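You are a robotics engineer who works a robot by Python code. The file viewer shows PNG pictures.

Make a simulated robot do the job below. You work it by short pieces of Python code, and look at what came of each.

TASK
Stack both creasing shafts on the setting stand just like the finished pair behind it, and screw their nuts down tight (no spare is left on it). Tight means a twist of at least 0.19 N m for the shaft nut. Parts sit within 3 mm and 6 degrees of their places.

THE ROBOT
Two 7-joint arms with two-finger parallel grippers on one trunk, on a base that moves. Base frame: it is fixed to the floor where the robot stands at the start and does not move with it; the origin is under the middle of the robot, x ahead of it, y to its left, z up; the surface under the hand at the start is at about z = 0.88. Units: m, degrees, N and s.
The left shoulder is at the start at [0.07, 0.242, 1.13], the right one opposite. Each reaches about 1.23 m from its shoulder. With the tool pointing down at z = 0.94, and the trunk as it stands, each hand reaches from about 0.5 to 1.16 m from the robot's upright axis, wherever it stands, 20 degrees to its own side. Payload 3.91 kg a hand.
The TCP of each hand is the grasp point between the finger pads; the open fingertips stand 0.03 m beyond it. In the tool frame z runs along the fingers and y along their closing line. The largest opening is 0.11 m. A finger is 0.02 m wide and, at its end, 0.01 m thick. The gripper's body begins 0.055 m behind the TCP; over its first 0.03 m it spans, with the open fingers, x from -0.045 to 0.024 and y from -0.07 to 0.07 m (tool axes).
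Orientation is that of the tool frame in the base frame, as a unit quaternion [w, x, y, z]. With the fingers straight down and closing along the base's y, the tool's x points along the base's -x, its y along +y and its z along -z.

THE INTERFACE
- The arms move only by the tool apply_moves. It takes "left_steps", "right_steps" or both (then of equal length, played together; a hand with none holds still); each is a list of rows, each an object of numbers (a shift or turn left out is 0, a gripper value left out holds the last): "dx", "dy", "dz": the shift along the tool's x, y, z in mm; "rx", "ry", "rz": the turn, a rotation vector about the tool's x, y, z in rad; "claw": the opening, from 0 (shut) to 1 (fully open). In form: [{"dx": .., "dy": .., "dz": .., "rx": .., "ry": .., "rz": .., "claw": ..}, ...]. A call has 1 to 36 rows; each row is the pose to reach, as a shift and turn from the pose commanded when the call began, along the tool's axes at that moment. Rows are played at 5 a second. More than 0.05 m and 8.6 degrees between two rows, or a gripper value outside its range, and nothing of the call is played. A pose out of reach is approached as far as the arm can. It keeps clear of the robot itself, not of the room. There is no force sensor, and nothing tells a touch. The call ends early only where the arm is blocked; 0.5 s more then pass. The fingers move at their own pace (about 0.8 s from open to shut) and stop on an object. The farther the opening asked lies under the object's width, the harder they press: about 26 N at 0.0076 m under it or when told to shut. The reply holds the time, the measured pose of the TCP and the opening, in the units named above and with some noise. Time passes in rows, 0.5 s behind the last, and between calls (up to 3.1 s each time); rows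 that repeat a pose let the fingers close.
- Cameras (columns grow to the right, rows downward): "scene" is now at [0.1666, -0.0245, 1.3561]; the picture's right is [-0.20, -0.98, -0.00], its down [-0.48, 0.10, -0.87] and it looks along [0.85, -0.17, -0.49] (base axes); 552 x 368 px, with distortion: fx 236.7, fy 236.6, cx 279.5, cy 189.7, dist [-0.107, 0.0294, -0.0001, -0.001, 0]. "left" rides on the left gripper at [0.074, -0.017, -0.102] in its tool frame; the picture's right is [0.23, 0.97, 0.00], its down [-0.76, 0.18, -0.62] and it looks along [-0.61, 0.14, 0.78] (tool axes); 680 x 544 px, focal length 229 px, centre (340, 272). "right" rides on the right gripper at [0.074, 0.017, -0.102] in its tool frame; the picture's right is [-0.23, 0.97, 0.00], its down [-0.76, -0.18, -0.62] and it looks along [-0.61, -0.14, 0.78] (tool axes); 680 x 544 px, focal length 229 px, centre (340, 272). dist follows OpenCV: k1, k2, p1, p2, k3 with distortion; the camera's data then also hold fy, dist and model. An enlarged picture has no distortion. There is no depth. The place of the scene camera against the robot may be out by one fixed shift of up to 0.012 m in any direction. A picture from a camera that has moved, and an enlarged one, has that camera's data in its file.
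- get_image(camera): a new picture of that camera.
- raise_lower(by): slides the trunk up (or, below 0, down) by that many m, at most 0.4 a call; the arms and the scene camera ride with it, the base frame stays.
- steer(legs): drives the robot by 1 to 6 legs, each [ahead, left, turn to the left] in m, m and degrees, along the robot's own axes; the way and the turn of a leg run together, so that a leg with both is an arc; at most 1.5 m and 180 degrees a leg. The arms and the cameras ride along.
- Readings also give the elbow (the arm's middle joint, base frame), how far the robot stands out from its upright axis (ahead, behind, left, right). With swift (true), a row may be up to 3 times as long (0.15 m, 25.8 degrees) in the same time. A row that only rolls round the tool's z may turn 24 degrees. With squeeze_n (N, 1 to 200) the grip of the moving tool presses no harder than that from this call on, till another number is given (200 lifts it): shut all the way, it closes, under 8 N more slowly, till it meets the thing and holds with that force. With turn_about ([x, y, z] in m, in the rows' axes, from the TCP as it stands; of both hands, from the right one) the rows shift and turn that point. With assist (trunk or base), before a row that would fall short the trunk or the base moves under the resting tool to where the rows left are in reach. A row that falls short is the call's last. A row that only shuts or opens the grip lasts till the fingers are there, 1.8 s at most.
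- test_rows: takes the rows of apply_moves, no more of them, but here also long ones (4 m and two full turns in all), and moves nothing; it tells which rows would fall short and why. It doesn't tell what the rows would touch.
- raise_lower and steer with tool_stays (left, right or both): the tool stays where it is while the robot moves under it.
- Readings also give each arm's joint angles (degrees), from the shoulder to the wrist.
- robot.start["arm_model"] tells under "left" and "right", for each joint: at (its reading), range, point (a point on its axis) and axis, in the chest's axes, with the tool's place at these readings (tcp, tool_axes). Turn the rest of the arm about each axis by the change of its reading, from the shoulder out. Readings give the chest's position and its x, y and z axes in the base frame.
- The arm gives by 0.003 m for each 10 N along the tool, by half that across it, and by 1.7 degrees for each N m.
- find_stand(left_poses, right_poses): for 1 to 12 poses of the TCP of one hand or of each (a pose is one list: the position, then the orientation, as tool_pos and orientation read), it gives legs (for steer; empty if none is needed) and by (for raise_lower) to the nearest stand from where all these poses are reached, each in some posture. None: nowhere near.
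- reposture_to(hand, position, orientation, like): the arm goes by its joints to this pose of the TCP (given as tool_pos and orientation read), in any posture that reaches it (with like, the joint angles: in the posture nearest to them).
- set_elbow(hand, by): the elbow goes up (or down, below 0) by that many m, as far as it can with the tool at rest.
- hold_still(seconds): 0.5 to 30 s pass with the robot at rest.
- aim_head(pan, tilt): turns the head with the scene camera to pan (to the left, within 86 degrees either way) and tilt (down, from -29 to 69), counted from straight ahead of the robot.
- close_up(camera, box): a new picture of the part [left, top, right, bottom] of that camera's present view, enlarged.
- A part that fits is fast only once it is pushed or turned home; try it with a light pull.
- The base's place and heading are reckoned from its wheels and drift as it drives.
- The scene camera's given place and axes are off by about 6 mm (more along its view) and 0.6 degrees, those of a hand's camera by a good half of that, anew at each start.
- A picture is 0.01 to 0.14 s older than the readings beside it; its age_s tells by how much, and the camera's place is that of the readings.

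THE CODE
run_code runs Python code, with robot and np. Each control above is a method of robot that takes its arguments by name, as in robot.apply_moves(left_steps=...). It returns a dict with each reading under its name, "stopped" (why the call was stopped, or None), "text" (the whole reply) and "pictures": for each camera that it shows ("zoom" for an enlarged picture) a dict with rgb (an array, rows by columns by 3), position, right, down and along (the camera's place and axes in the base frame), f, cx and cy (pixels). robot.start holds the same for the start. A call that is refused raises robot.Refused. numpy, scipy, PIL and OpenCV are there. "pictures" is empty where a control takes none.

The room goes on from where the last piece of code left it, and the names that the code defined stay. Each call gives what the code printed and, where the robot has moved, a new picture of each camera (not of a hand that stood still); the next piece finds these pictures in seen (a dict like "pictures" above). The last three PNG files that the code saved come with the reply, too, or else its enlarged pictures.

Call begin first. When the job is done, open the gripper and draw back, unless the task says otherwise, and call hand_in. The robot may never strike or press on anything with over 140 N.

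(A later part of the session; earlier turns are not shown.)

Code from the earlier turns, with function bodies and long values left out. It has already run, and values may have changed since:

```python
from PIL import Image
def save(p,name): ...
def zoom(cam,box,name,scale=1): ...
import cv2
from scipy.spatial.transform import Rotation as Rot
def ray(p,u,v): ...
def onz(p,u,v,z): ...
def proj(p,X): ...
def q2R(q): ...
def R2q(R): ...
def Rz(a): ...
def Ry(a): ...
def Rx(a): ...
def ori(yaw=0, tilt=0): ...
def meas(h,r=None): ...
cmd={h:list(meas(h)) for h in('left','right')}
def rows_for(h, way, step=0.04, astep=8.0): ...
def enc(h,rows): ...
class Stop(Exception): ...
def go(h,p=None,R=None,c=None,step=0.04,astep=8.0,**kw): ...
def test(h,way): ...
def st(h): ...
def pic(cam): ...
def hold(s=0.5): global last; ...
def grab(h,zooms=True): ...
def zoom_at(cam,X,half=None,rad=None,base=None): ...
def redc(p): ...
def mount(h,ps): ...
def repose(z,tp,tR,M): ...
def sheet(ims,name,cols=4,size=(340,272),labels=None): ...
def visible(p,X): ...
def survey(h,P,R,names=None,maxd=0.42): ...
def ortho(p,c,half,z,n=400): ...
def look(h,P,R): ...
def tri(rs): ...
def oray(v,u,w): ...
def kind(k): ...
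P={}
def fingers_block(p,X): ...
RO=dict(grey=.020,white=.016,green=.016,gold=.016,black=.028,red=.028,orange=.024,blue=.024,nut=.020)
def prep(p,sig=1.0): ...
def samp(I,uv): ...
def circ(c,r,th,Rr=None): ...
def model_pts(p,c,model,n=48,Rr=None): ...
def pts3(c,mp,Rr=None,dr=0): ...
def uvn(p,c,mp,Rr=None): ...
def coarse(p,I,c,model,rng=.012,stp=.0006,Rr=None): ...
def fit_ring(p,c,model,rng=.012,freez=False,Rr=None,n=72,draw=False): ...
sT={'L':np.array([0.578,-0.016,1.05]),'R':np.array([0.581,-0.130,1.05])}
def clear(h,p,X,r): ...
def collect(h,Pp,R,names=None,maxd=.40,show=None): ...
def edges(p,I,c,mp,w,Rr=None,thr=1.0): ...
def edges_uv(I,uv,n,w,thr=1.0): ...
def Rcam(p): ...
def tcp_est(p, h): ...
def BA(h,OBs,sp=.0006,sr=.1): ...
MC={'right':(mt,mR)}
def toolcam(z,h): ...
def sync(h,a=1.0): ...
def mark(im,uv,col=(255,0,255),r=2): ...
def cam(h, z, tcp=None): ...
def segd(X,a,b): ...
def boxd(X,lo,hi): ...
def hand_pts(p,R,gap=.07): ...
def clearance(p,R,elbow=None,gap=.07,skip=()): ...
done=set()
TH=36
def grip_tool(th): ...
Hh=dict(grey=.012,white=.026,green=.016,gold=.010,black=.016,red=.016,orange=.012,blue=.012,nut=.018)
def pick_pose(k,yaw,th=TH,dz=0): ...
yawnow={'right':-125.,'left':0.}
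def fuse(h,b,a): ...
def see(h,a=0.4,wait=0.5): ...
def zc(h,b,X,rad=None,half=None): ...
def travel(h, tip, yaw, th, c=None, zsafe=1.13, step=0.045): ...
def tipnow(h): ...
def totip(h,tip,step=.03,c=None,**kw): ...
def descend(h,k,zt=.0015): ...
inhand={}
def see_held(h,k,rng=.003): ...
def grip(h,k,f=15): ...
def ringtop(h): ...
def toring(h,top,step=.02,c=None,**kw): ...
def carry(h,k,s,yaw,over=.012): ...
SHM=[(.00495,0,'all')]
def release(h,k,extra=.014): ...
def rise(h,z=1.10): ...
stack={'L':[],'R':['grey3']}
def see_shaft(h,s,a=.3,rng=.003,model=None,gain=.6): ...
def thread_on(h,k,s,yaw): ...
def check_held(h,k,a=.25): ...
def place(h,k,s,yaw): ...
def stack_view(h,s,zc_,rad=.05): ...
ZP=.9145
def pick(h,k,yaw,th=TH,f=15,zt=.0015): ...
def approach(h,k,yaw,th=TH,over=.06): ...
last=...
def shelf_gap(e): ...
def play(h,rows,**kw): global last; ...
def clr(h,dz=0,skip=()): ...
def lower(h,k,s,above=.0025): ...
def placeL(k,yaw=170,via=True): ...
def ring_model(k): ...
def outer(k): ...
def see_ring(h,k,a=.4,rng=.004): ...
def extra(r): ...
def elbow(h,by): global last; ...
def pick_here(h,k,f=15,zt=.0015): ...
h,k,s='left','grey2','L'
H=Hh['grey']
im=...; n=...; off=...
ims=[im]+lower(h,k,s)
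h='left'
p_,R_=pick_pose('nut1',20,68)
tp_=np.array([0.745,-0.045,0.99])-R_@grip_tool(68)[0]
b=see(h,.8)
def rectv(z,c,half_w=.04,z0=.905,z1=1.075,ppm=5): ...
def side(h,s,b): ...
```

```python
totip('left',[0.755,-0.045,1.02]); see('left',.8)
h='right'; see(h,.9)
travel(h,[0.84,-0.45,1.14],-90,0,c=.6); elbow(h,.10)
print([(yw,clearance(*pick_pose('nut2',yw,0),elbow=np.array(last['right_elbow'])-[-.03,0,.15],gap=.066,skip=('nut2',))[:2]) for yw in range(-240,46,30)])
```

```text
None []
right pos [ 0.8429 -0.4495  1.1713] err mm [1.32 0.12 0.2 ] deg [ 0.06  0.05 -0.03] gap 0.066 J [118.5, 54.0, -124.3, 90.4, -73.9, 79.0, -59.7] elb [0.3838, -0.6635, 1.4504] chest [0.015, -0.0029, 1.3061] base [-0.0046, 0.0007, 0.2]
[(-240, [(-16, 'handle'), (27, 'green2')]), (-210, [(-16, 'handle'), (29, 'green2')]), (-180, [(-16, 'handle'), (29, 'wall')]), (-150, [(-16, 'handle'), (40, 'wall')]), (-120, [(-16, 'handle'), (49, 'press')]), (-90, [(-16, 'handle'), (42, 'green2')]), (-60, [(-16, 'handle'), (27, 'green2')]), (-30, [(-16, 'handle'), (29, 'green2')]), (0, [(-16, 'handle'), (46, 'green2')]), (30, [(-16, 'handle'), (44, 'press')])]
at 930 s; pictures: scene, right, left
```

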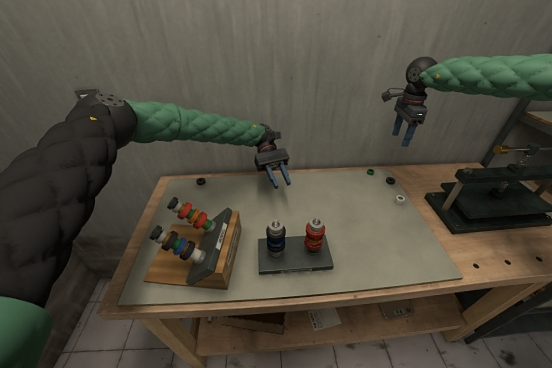

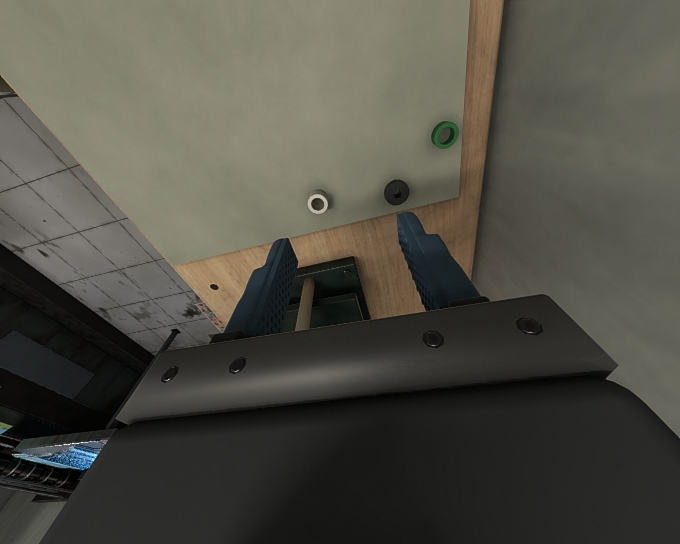

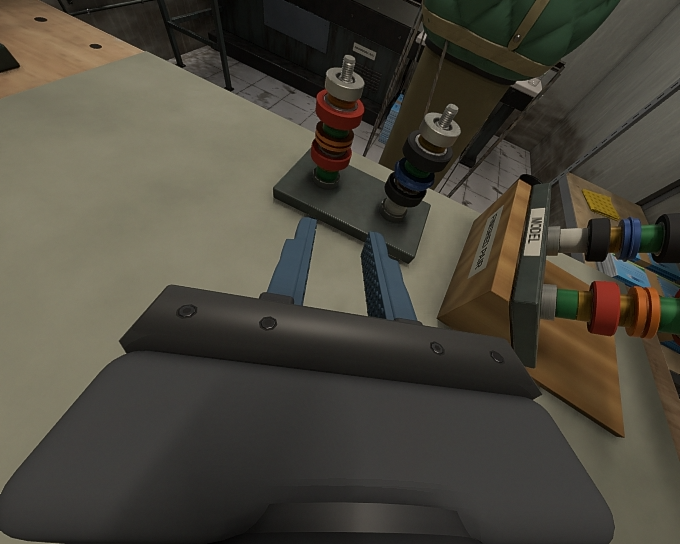

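```python
def clearance(p,R,elbow=None,gap=.07,skip=()):
    X,r=hand_pts(np.array(p),R,gap)
    if elbow is not None:
        w=p+R@[0,0,-.19]; t=np.linspace(0.08,1,12)[:,None]; X=np.r_[X,w+t*(np.array(elbow)-w)]; r=np.r_[r,np.full(12,.06)]
    D=dict(model=boxd(X,[.46,.095,0],[.72,.20,1.02]),model2=boxd(X,[.46,.095,0],[.73,.38,.94]),mn=segd(X,(.536,.187,.958),(.546,.295,1.068))-.03,mf=segd(X,(.647,.176,.954),(.656,.286,1.063))-.03,
      plate=boxd(X,[.513,-.18,0],[.638,.045,.914]),L=segd(X,np.r_[sT['L'][:2],.92],sT['L'])-.028,R=segd(X,np.r_[sT['R'][:2],.92],sT['R'])-.028,
      pbase=boxd(X,[.61,-1.1,0],[.84,-.61,.93]),press=boxd(X,[.66,-1.1,0],[.79,-.625,1.105]),handle=boxd(X,[.58,-1.1,0],[.86,-.76,1.27]),wall=1.06-X[:,0])
    for k in P:
        if k not in done and k not in skip: D[k]=np.hypot(np.maximum(np.hypot(X[:,0]-P[k][0],X[:,1]-P[k][1])-RO[kind(k)],0),np.maximum(X[:,2]-P[k][2],0))
    out=sorted([(round(float((d-r).min())*1000),k) for k,d in D.items() if k not in skip]); return out[:3]
k='nut2'
travel(h,np.r_[P[k][:2],1.13],-120,0,c=.6); see(h,.9); st(h); print(clr(h,-.18,skip=(k,)),clr(h,-.235,skip=(k,)))
```

```text
right pos [ 0.9206 -0.5214  1.161 ] err mm [ 1.05 -0.06  0.48] deg [0.   0.03 0.09] gap 0.066 J [112.4, 49.8, -121.9, 73.2, -72.4, 80.4, -42.1] elb [0.4226, -0.6343, 1.4309] chest [0.0151, -0.0049, 1.3071] base [-0.0046, 0.0007, 0.2]
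[(54, 'press'), (63, 'wall'), (75, 'white2')] [(9, 'press'), (59, 'white2'), (62, 'green2')]
at 932 s; pictures: scene, right
```

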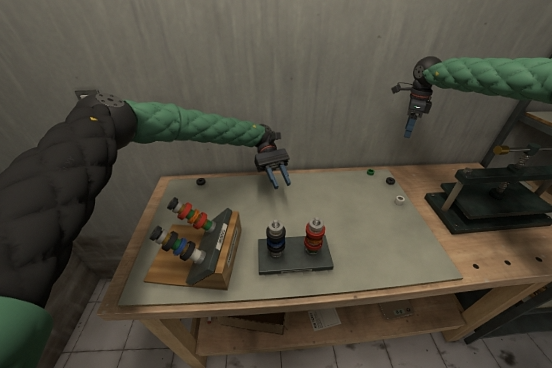

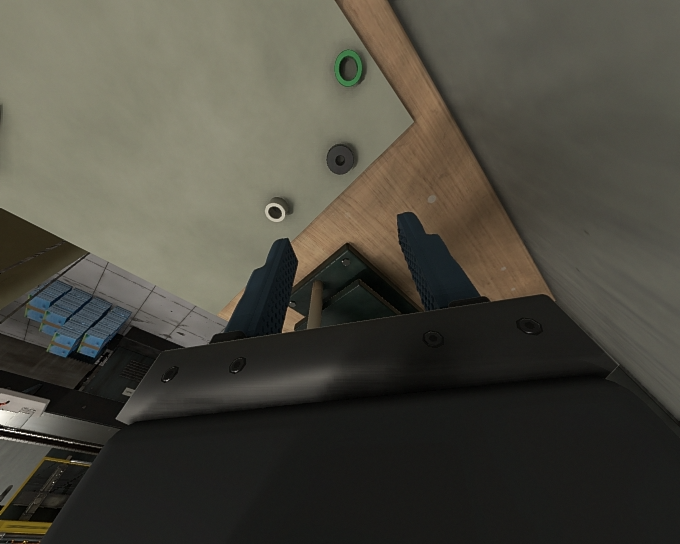

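```python
totip(h,np.r_[P[k][:2],1.03]); see(h,.6,0); print(clr(h),last['right_elbow'],clr(h,-.07,skip=(k,)))
totip(h,np.r_[P[k][:2],.96]); b=see(h,.6); print(clr(h,skip=(k,)),last['right_elbow'],clr(h,-.062,skip=(k,)))
z=zc(h,b,P[k],rad=.03)
o=ortho(z,P[k],.03,P[k][2],600); o=(255*(o/255.)**.5).astype(np.uint8)
c,info=fit_ring(z,P[k],ring_model(k),rng=.005,draw=True); im=info.pop('im'); print(c,info)
sheet([(255*(im/255.)**.5).astype(np.uint8),o],'a.png',2,(750,600))
```

```text
[(67, 'wall'), (110, 'press'), (115, 'handle')] [0.4313, -0.6397, 1.3889] [(67, 'wall'), (74, 'press'), (78, 'white2')]
[(66, 'wall'), (77, 'white2'), (81, 'press')] [0.4433, -0.6315, 1.3585] [(36, 'press'), (58, 'white2'), (63, 'green2')]
[ 0.9146 -0.5214  0.911 ] {'sc': 4.41, 'ok': 0.95, 'med': 0.248}
at 936 s; pictures: scene, right, a.png
```

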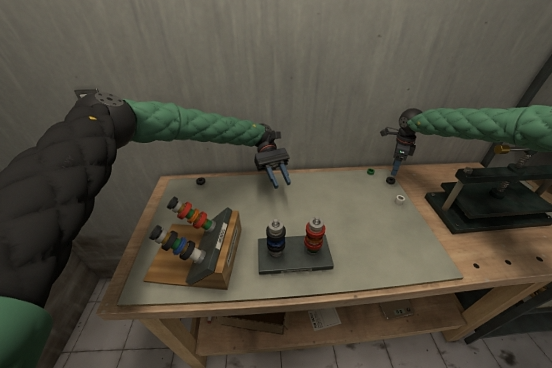

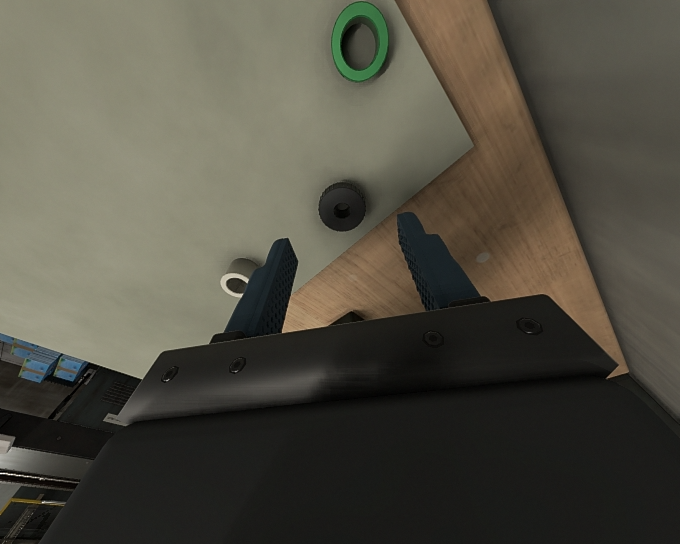

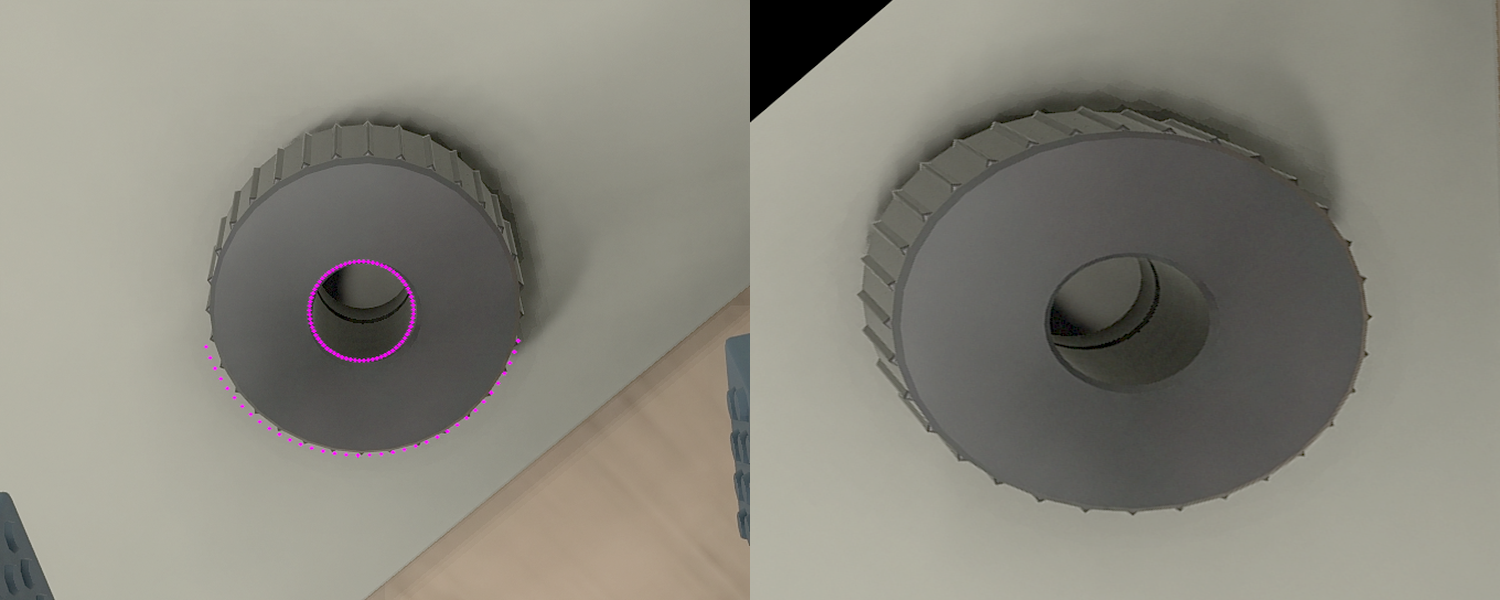

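```python
RO['nut']=.019
_rm2=ring_model
def ring_model(k):
    if kind(k)=='nut': return [(.019,-.0006,'far'),(.019,-.0006,'far'),(.0066,-.0005,'all'),(.019,-.0006,'near')]
    return _rm2(k)
def bright(im,g=.55): return (255*(im/255.)**g).astype(np.uint8)
ims=[see_ring(h,k,.3)]
ims+=descend(h,k,zt=.004)
sheet([bright(i) for i in ims],'a.png',3,(540,432)); print(clr(h,skip=(k,)))
```

```text
nut2 seen [ 0.9147 -0.5218  0.911 ] z by size 0.9122 {'sc': 4.76, 'ok': 0.99, 'med': 0.126} 0.126 tip-ring [ 2.   0.7 48. ] e [-0.3  0.1 -0.3]
nut2 seen [ 0.9149 -0.5216  0.911 ] z by size 0.9120 {'sc': 5.2, 'ok': 1.0, 'med': 0.102} 0.088 tip-ring [0.3 0.3 1.5] e [ 0.9  0.9 -1. ]
nut2 seen [ 0.9155 -0.5212  0.911 ] z by size 0.9107 {'sc': 5.0, 'ok': 1.0, 'med': 0.095} 0.092 tip-ring [ -0.2  -0.5 -14.3] e [ 0.7 -0.4 -0.7]
[(42, 'press'), (57, 'white2'), (64, 'green2')]
at 939 s; pictures: scene, right, a.png
```

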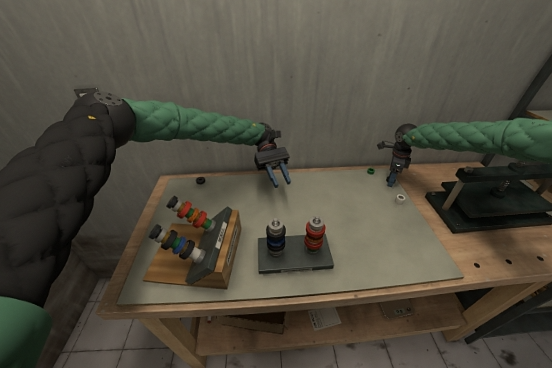

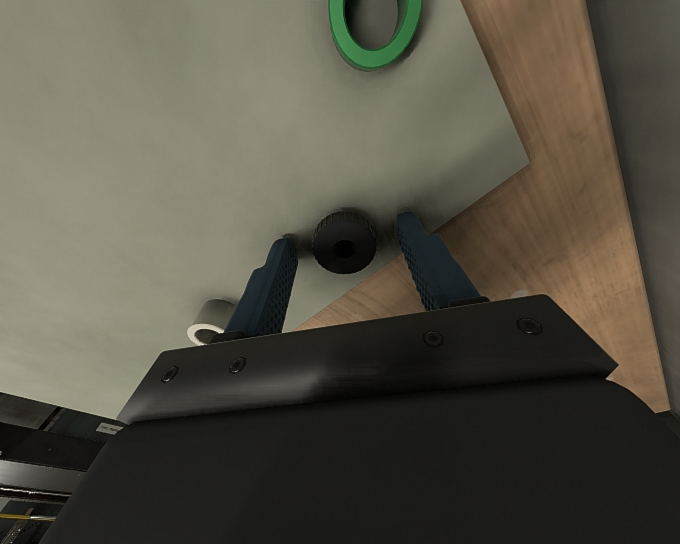

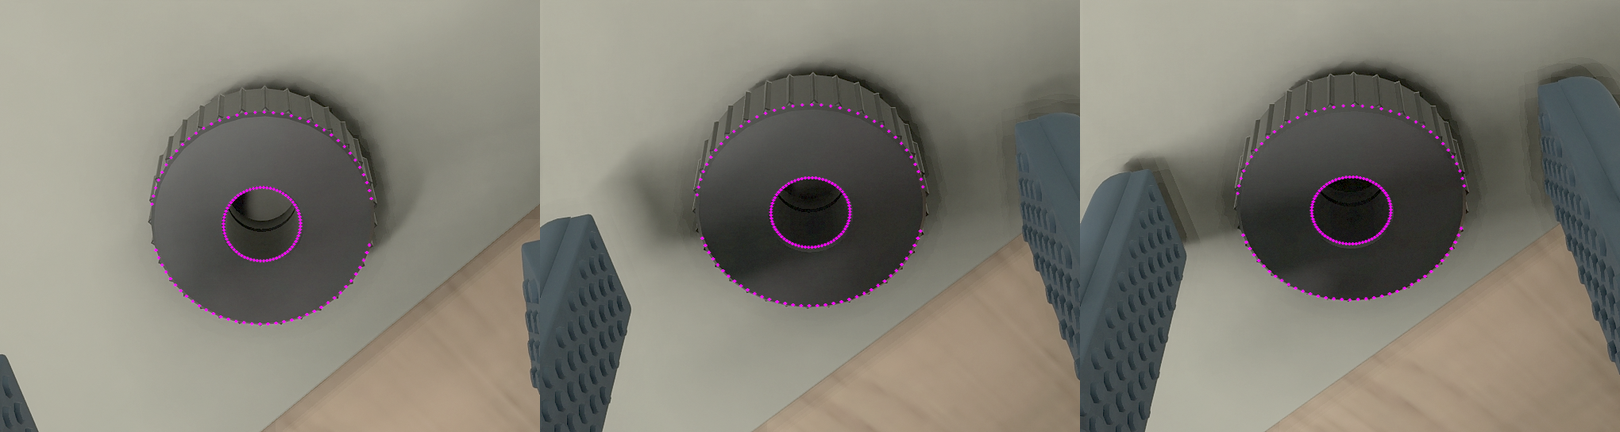

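```python
ims=grip(h,k,15)
travel(h,[0.70,-0.36,1.14],-80,0,zsafe=1.14)
travel(h,np.r_[sT['R'][:2],1.13],-45,0); see(h,.9); st(h); ims.append(see_held(h,k)); print(inhand[h])
sheet([bright(i) for i in ims],'a.png',3,(540,432))
```

```text
nut2 held: top centre vs tip mm [-0.23  0.3  14.76] moved [-0.49 -0.2   0.46] {'sc': 4.87, 'ok': 0.99, 'med': 0.078} gap 0.0374
nut2 held: top centre vs tip mm [-0.19  0.3  14.89] moved [0.03 0.   0.14] {'sc': 4.8, 'ok': 1.0, 'med': 0.101} gap 0.0374
right pos [ 0.5782 -0.1224  1.1576] err mm [ 0.39 -0.4  -0.45] deg [ 0.06 -0.01  0.01] gap 0.0374 J [117.0, 43.4, -113.8, 129.6, -78.3, 74.6, -54.2] elb [0.4474, -0.5891, 1.4806] chest [0.0143, -0.0029, 1.3055] base [-0.0046, 0.0007, 0.2]
nut2 held: top centre vs tip mm [-0.33 -0.03 15.06] moved [0.01 0.04 0.16] {'sc': 5.03, 'ok': 1.0, 'med': 0.108} gap 0.0374
[ 0.0002 -0.0003  0.0149]
at 950 s; pictures: scene, right, a.png
```

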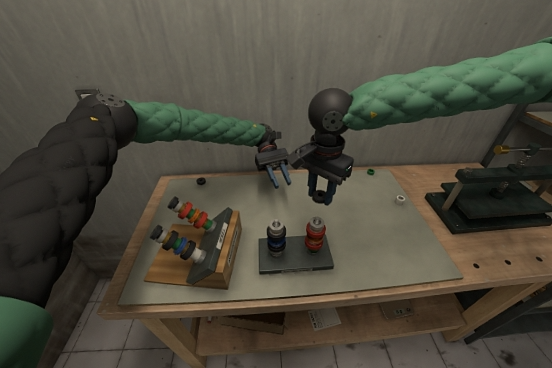

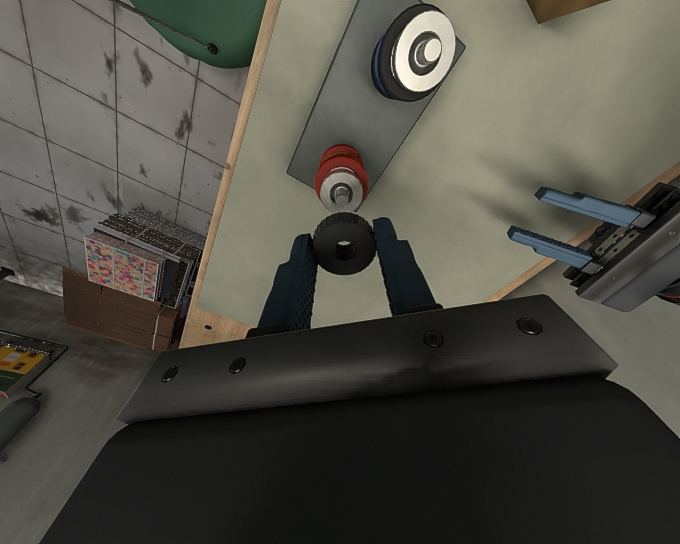

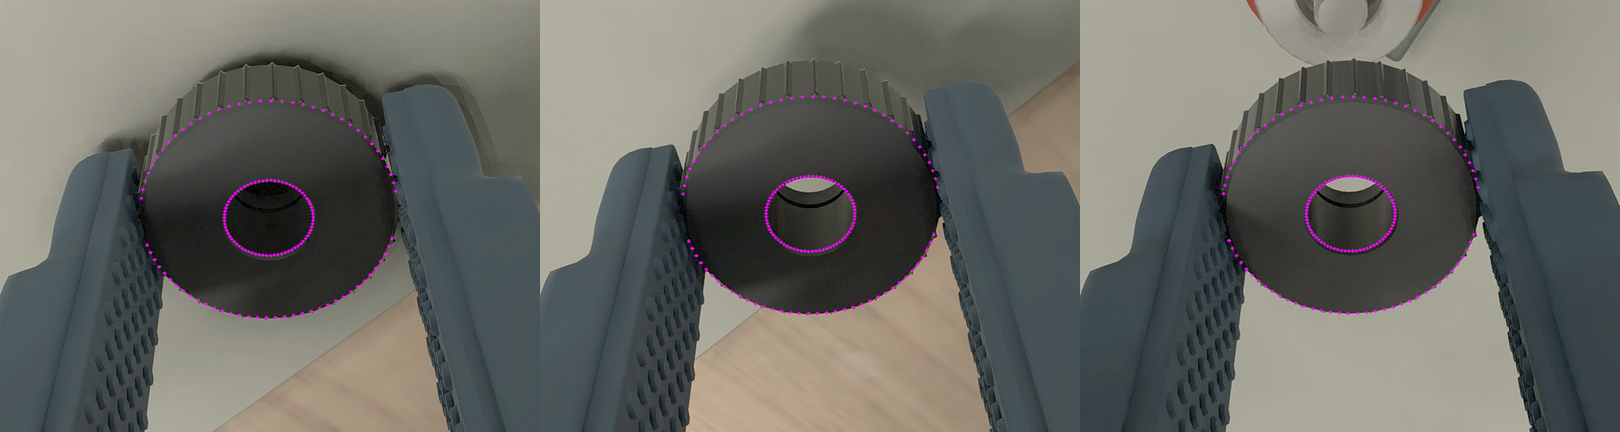

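```python
sT['L'][2]=sT['R'][2]=1.0615
def fit_tip(h,b,s,X=None,rng=.003):
    X=sT[s] if X is None else X
    z=zc(h,b,X,rad=.02); c,info=fit_ring(z,X,SHM,rng=rng,draw=True); im=info.pop('im'); return c,info,im
b=see(h,.3); cR,iR,im1=fit_tip(h,b,'R'); cL,iL,im2=fit_tip(h,b,'L'); print(cR,iR,cL,iL,np.linalg.norm(cR-cL),np.linalg.norm(sT['R']-sT['L']))
cmd[h][0]-=cR-sT['R']; LM=cL-(cR-sT['R']); print(LM,sT['L'])
Hn=.018
def obs_view(o,s,z0=1.03,z1=1.10,hw=.04,ppm=10):
    bo=repose(pic(o),*cmd[o],MC[o]); z=zc(o,bo,np.r_[sT[s][:2],(z0+z1)/2],half=57); return rectv(z,sT[s],hw,z0,z1,ppm)
ims=[im1,im2]
for dz in(.025,.006):
    toring(h,sT['R']+[0,0,Hn+dz],step=.012); b=see(h,.2); c,info,im=fit_tip(h,b,'L',LM); d=c-LM; print('LM d',(d*1000).round(2),info,'nut-tip',((ringtop(h)-d-sT['R'])*1000).round(2)); cmd[h][0]-=.7*d; ims.append(im)
sheet(ims,'a.png',4,(400,320)); Image.fromarray(bright(obs_view('left','R'),.6)).save('b.png')
```

```text
[ 0.5772 -0.1239  1.0615] {'sc': 4.02, 'ok': 0.97, 'med': 0.095} [ 0.5743 -0.0137  1.0615] {'sc': 6.19, 'ok': 1.0, 'med': 0.04} 0.11018819719304353 0.10985441696515776
[ 0.5744 -0.0138  1.0615] [ 0.5739 -0.0142  1.0615]
LM d [-1.46  0.74  0.  ] {'sc': 5.74, 'ok': 1.0, 'med': 0.062} nut-tip [ 1.68 -0.82 43.05]
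LM d [ 0.17 -0.38  0.  ] {'sc': 5.49, 'ok': 1.0, 'med': 0.139} nut-tip [-0.49  0.52 24.46]
at 954 s; pictures: scene, right, a.png, b.png
```

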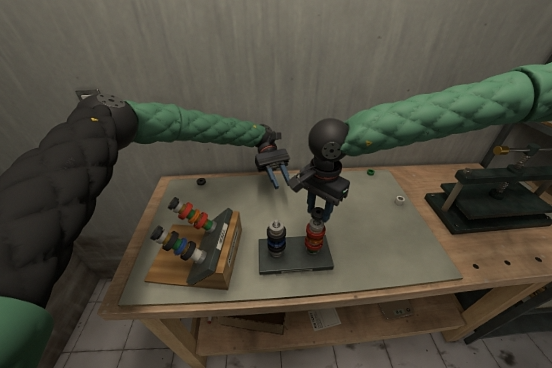

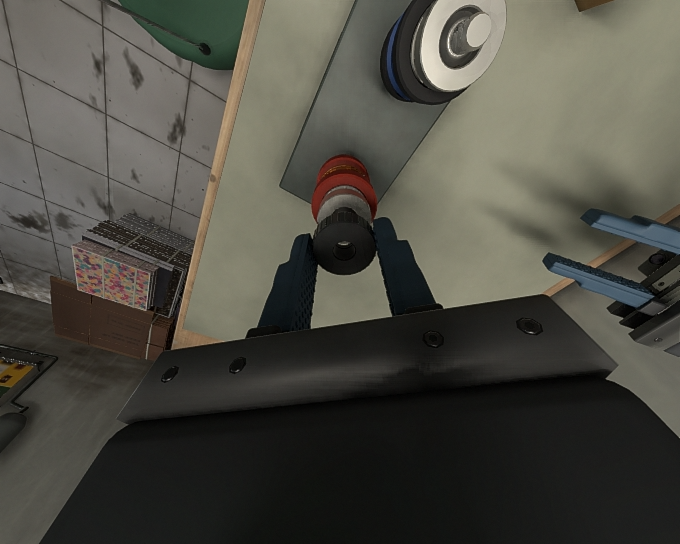

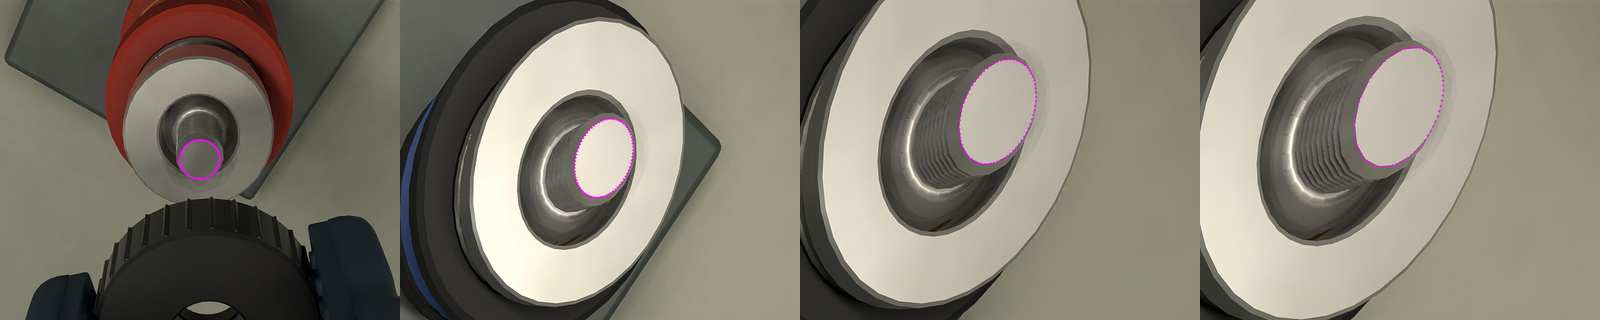

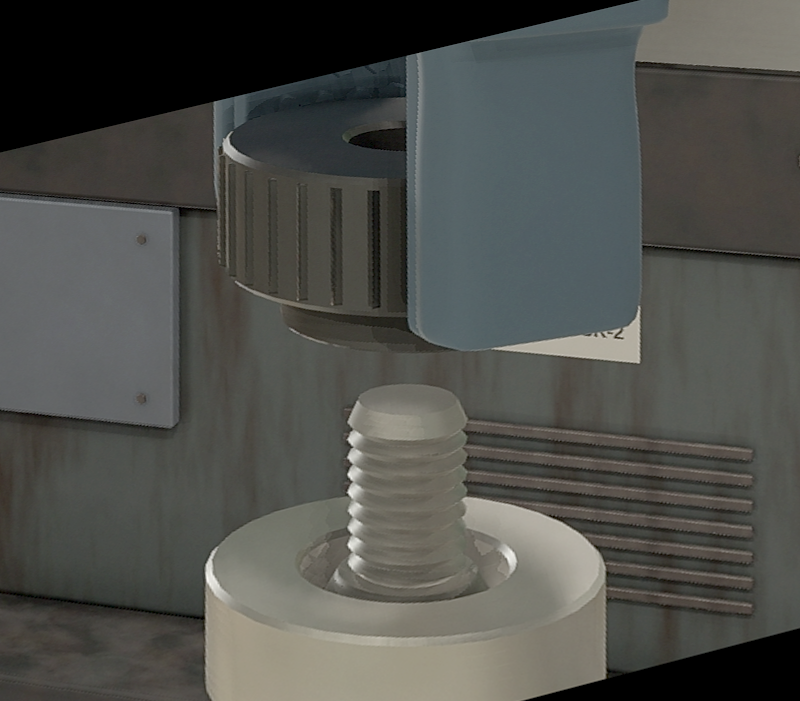

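```python
def nut_step(h,s,dz,LMs,o=None,gain=.6,step=.003):
    toring(h,sT[s]+[0,0,Hn+dz],step=step); b=see(h,.15); c,info,im=fit_tip(h,b,None,LMs); d=c-LMs
    print('dz',dz,'LM d',(d*1000).round(2),info,'nut-tip',((ringtop(h)-d-sT[s])*1000-[0,0,18]).round(2),'e',(b['e']*1000).round(1))
    if info['sc']>4: cmd[h][0]-=gain*d
    if o: return bright(obs_view(o,s,1.035,1.09,.03,9),.6)
ims=[nut_step(h,'R',dz,LM,'left') for dz in(.0015,-.0015)]
Image.fromarray(np.concatenate(ims,1)).save('a.png')
```

```text
dz 0.0015 LM d [-0.19 -0.18  0.  ] {'sc': 4.76, 'ok': 1.0, 'med': 0.106} nut-tip [0.08 0.14 1.61] e [-0.7 -0.4  0.7]
dz -0.0015 LM d [0.05 0.16 0.  ] {'sc': 5.69, 'ok': 1.0, 'med': 0.103} nut-tip [-0.13 -0.22 -1.4 ] e [-0.5 -0.5  0.7]
at 957 s; pictures: scene, right, a.png
```

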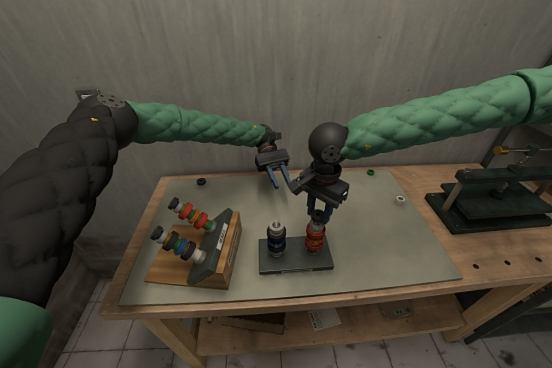

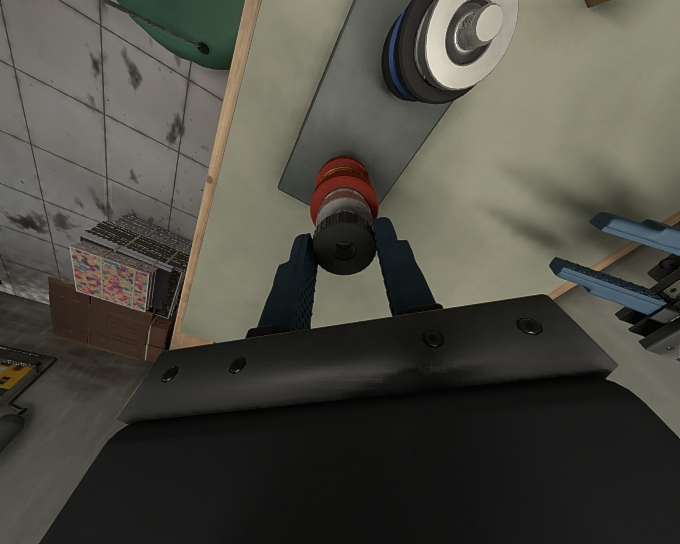

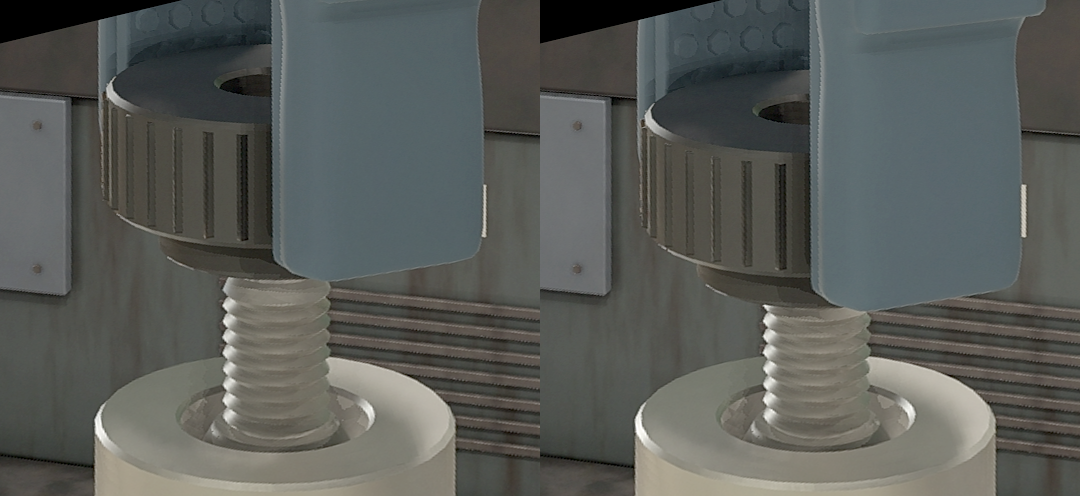

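```python
def shift(a,b,box,m=40):
    x0,y0,x1,y1=box; T=cv2.cvtColor(a[y0:y1,x0:x1],cv2.COLOR_RGB2GRAY); G=cv2.cvtColor(b,cv2.COLOR_RGB2GRAY)
    X0,Y0=max(0,x0-15),max(0,y0-m); r=cv2.matchTemplate(G[Y0:y1+m+60,X0:x1+15],T,cv2.TM_CCOEFF_NORMED); _,v,_,l=cv2.minMaxLoc(r)
    return (l[0]+X0-x0)/9,(l[1]+Y0-y0)/9,round(v,2)
ref=ims[-1]; out=[]
for dz in(-.003,-.0045,-.006):
    im=nut_step(h,'R',dz,LM,'left'); out.append(im); print('   nut moved (right,down) mm',shift(ref,im,(110,100,260,240)),'collar',shift(ref,im,(90,400,200,430),10))
Image.fromarray(np.concatenate(out,1)).save('a.png')
```

```text
dz -0.003 LM d [-0.02  0.75  0.  ] {'sc': 5.66, 'ok': 1.0, 'med': 0.048} nut-tip [-0.   -0.79 -2.91] e [-0.3 -0.3  0.6]
   nut moved (right,down) mm (-0.1111111111111111, 1.7777777777777777, 0.94) collar (0.0, 0.0, 0.97)
dz -0.0045 LM d [-0.16  0.53  0.  ] {'sc': 5.25, 'ok': 0.92, 'med': 0.056} nut-tip [ 0.21 -0.58 -4.41] e [ 0.3 -0.3  0.6]
   nut moved (right,down) mm (-0.3333333333333333, 3.3333333333333335, 0.94) collar (0.0, -0.1111111111111111, 0.96)
dz -0.006 LM d [-0.15  0.78  0.  ] {'sc': 4.59, 'ok': 0.83, 'med': 0.036} nut-tip [ 0.16 -0.9  -6.  ] e [ 0.1 -0.8 -0. ]
   nut moved (right,down) mm (-0.4444444444444444, 5.666666666666667, 0.94) collar (0.0, 0.0, 0.98)
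at 960 s; pictures: scene, right, a.png
```

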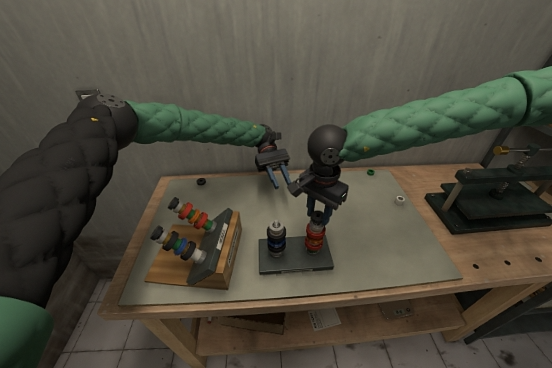

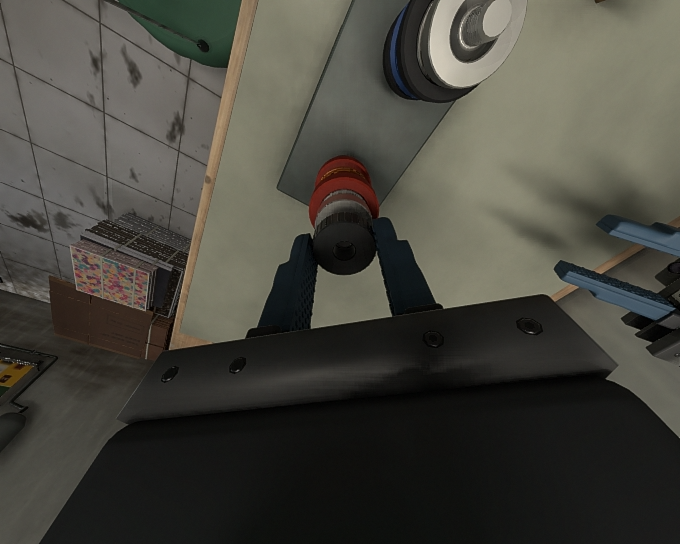

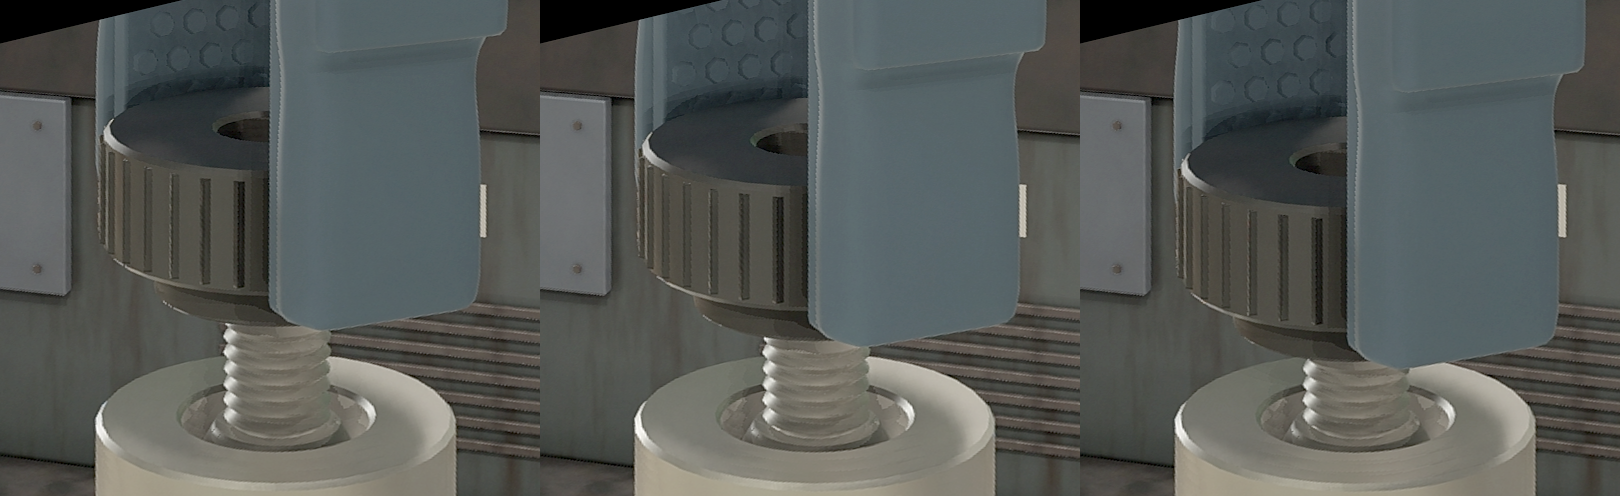

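```python
prev=5.67; out=[]
for dz in(-.0075,-.009,-.0105,-.012,-.0135,-.015):
    im=nut_step(h,'R',dz,LM,'left',gain=.3); out.append(im); sh=shift(ref,im,(110,100,260,240),m=0) if False else None
    T=cv2.cvtColor(ref[100:240,110:260],cv2.COLOR_RGB2GRAY); G=cv2.cvtColor(im,cv2.COLOR_RGB2GRAY); r=cv2.matchTemplate(G[100:420,95:275],T,cv2.TM_CCOEFF_NORMED); _,v,_,l=cv2.minMaxLoc(r)
    dn=l[1]/9; print('   nut right %.2f down %.2f'%((l[0]-15)/9,dn),round(v,2))
    if dn<-dz*1000-1.5-1.0: break
Image.fromarray(np.concatenate(out[-3:],1)).save('a.png')
```

```text
dz -0.0075 LM d [-0.21 -0.02  0.  ] {'sc': 5.02, 'ok': 0.92, 'med': 0.037} nut-tip [ 0.24  0.11 -7.42] e [0.2 0.6 0.6]
   nut right 0.67 down 7.11 0.91
dz -0.009 LM d [-0.43 -0.03  0.  ] {'sc': 4.97, 'ok': 0.83, 'med': 0.051} nut-tip [ 0.41  0.06 -9.04] e [-0.1  0.2 -0.3]
   nut right 0.11 down 8.22 0.91
dz -0.0105 LM d [-0.06 -0.47  0.  ] {'sc': 5.35, 'ok': 0.9, 'med': 0.129} nut-tip [  0.05   0.5  -10.22] e [-0.   0.2  1.9]
   nut right 0.22 down 8.33 0.9
dz -0.012 LM d [-0.4 -0.9  0. ] {'sc': 4.42, 'ok': 0.89, 'med': 0.193} nut-tip [  0.39   0.93 -11.49] e [-0.1  0.3  3.4]
   nut right 0.44 down 8.33 0.89
at 964 s; pictures: scene, a.png
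```

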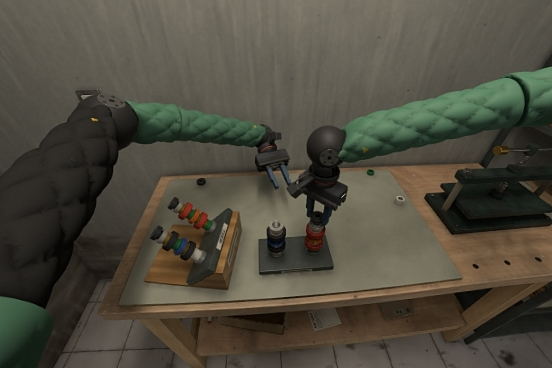

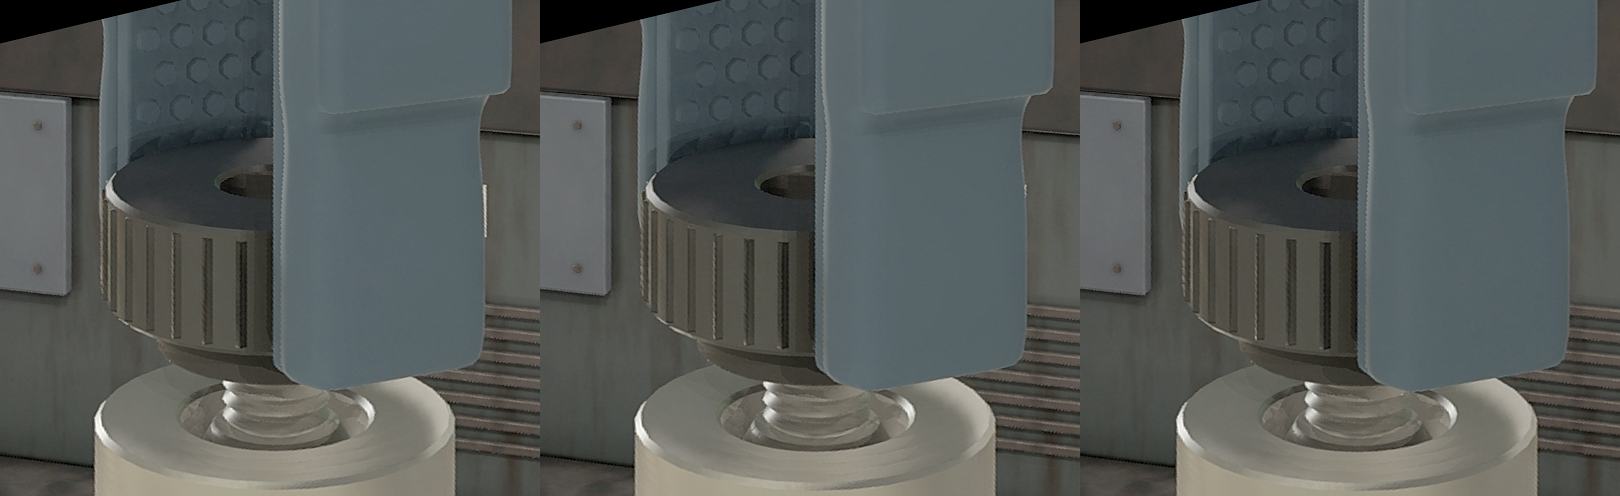

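```python
def twist(h,deg,dz=0,per=8.0,c=None,**kw):
    n=int(np.ceil(abs(deg)/per-1e-9)); p0,R0=cmd[h]
    rows=[(p0+R0@[0,0,dz*i/n],R0@Rz(deg*i/n),c) for i in range(1,n+1)]
    r=play(h,rows,**kw); yawnow[h]-=deg; return r
def roll_err(h): return np.degrees(Rot.from_matrix(cmd[h][1].T@meas(h)[1]).as_rotvec()[2])
go(h,cmd[h][0]+[0,0,.0005])
out=[]
for i in range(2):
    twist(h,90,.0004); hold(.5); st(h); out.append(bright(obs_view('left','R',1.035,1.09,.03,9),.6))
Image.fromarray(np.concatenate(out,1)).save('a.png')
```

```text
right pos [ 0.5774 -0.123   1.0855] err mm [-0.41  0.57  2.44] deg [-0.14 -0.18  0.12] gap 0.0376 J [113.9, 41.6, -120.1, 129.9, -85.5, 68.5, 37.8] elb [0.4674, -0.5803, 1.4612] chest [0.0139, -0.0029, 1.3065] base [-0.0046, 0.0007, 0.2]
right pos [ 0.5774 -0.1234  1.085 ] err mm [-0.41  0.17  2.34] deg [-0.06 -0.2   0.43] gap 0.0376 J [116.5, 40.5, -123.0, 130.0, -84.6, 66.3, 127.4] elb [0.4665, -0.5693, 1.4796] chest [0.0146, -0.0016, 1.3056] base [-0.0046, 0.0007, 0.2]
at 971 s; pictures: scene, right, a.png
```

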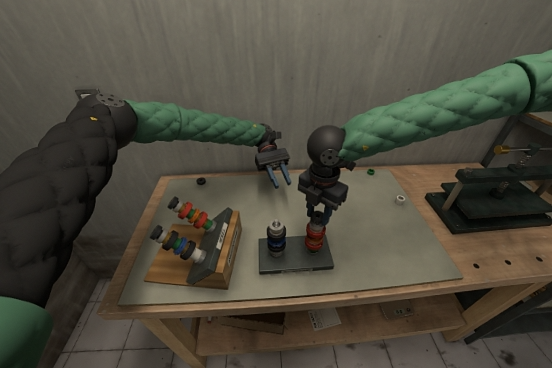

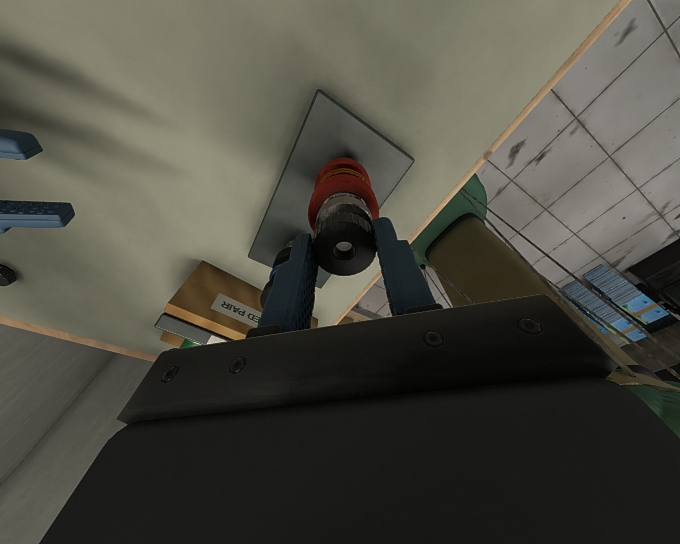

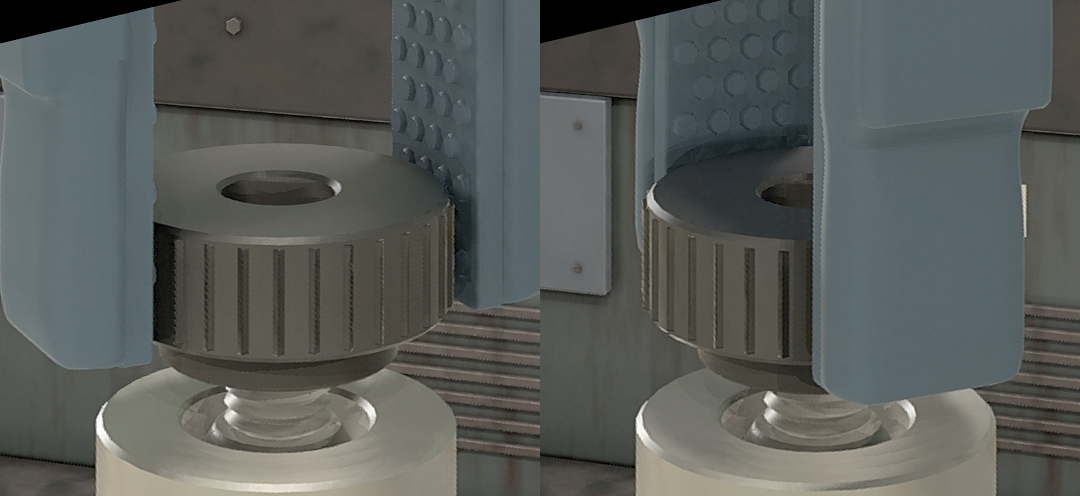

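```python
def J7(h): return last[h+'_joint angles'][6]
def nut_height(o,s):
    # height of the nut's top face above the collar's top face, seen by the observer
    bo=repose(pic(o),*cmd[o],MC[o]); z=zc(o,bo,np.r_[sT[s][:2],1.058],half=57); I=prep(z); res=[]
    for model,zs_ in (([(.0195,0,'near'),(.0111,0,'near')],np.arange(1.040,1.049,.0001)),([(.0184,0,'near'),(.007,0,'all'),(.0188,-.0004,'far')],np.arange(1.058,1.076,.0001))):
        best=(0,)
        d=np.r_[(sT[s]-z['position'])[:2],0]; d/=np.linalg.norm(d); e=np.array([d[1],-d[0],0])
        for lat in np.arange(-.002,.0021,.00025):
            c=np.r_[sT[s][:2],zs_.mean()]+lat*e; mp=model_pts(z,c,model,48); uv,n=uvn(z,c,mp)
            X=pts3(c,mp)[None]+np.outer(zs_-zs_.mean(),[0,0,1])[:,None]; U=proj(z,X.reshape(-1,3)).reshape(len(zs_),-1,2)
            sc=np.sqrt(np.minimum(np.linalg.norm(samp(I,U+n)-samp(I,U-n),axis=-1),40)).mean(1); i=sc.argmax()
            if sc[i]>best[0]: best=(round(float(sc[i]),2),round(float(zs_[i]),4),round(float(lat*1000),2))
        res.append(best)
    print('collar',res[0],'nut',res[1],'height %.1f mm'%((res[1][1]-res[0][1])*1000)); return (res[1][1]-res[0][1])
out=[]
go(h,cmd[h][0]+[0,0,.0045],step=.002); hold(.5); st(h); out.append(bright(obs_view('left','R',1.035,1.09,.03,9),.6))
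go(h,c=.056/.11); hold(.5); st(h)
twist(h,-(J7(h)+158),per=22); hold(.5); st(h); nut_height('left','R'); out.append(bright(obs_view('left','R',1.035,1.09,.03,9),.6))
P['nutR']=np.r_[sT['R'][:2],1.070]; done.add('nutR'); done.add('nut2'); 
def kind(k): return 'nut' if k.startswith('nut') else k.rstrip('0123456789')
im=see_ring(h,'nutR',.3,.003)
Image.fromarray(np.concatenate(out,1)).save('a.png'); sheet([bright(im)],'b.png',1,(500,400))
```

```text
right pos [ 0.5774 -0.1233  1.085 ] err mm [-0.41  0.27 -2.16] deg [-0.17 -0.16  0.38] gap 0.0376 J [116.5, 40.5, -122.9, 130.1, -84.6, 66.3, 127.5] elb [0.4639, -0.5695, 1.482] chest [0.0156, -0.0019, 1.305] base [-0.0046, 0.0007, 0.2]
right pos [ 0.5768 -0.1239  1.0879] err mm [-1.01 -0.33  0.74] deg [-0.02 -0.09  0.43] gap 0.0563 J [116.6, 40.7, -122.8, 130.1, -84.2, 66.4, 127.2] elb [0.466, -0.5714, 1.4806] chest [0.0149, -0.0017, 1.3057] base [-0.0046, 0.0007, 0.2]
right pos [ 0.5758 -0.1229  1.0876] err mm [-2.01  0.67  0.44] deg [0.02 0.01 0.1 ] gap 0.0563 J [109.7, 43.5, -114.8, 130.0, -86.5, 72.8, -157.3] elb [0.4663, -0.5932, 1.4348] chest [0.0126, -0.002, 1.3034] base [-0.0046, 0.0007, 0.2]
collar (4.61, 1.0441, 0.5) nut (4.3, 1.069, 0.75) height 24.9 mm
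nutR seen [ 0.5787 -0.1232  1.07  ] z by size 1.0705 {'sc': 5.17, 'ok': 1.0, 'med': 0.109} 0.073 tip-ring [ -1.3  -0.3 -12.7] e [-1.4  0.4  0.6]
at 978 s; pictures: scene, right, a.png, b.png
```

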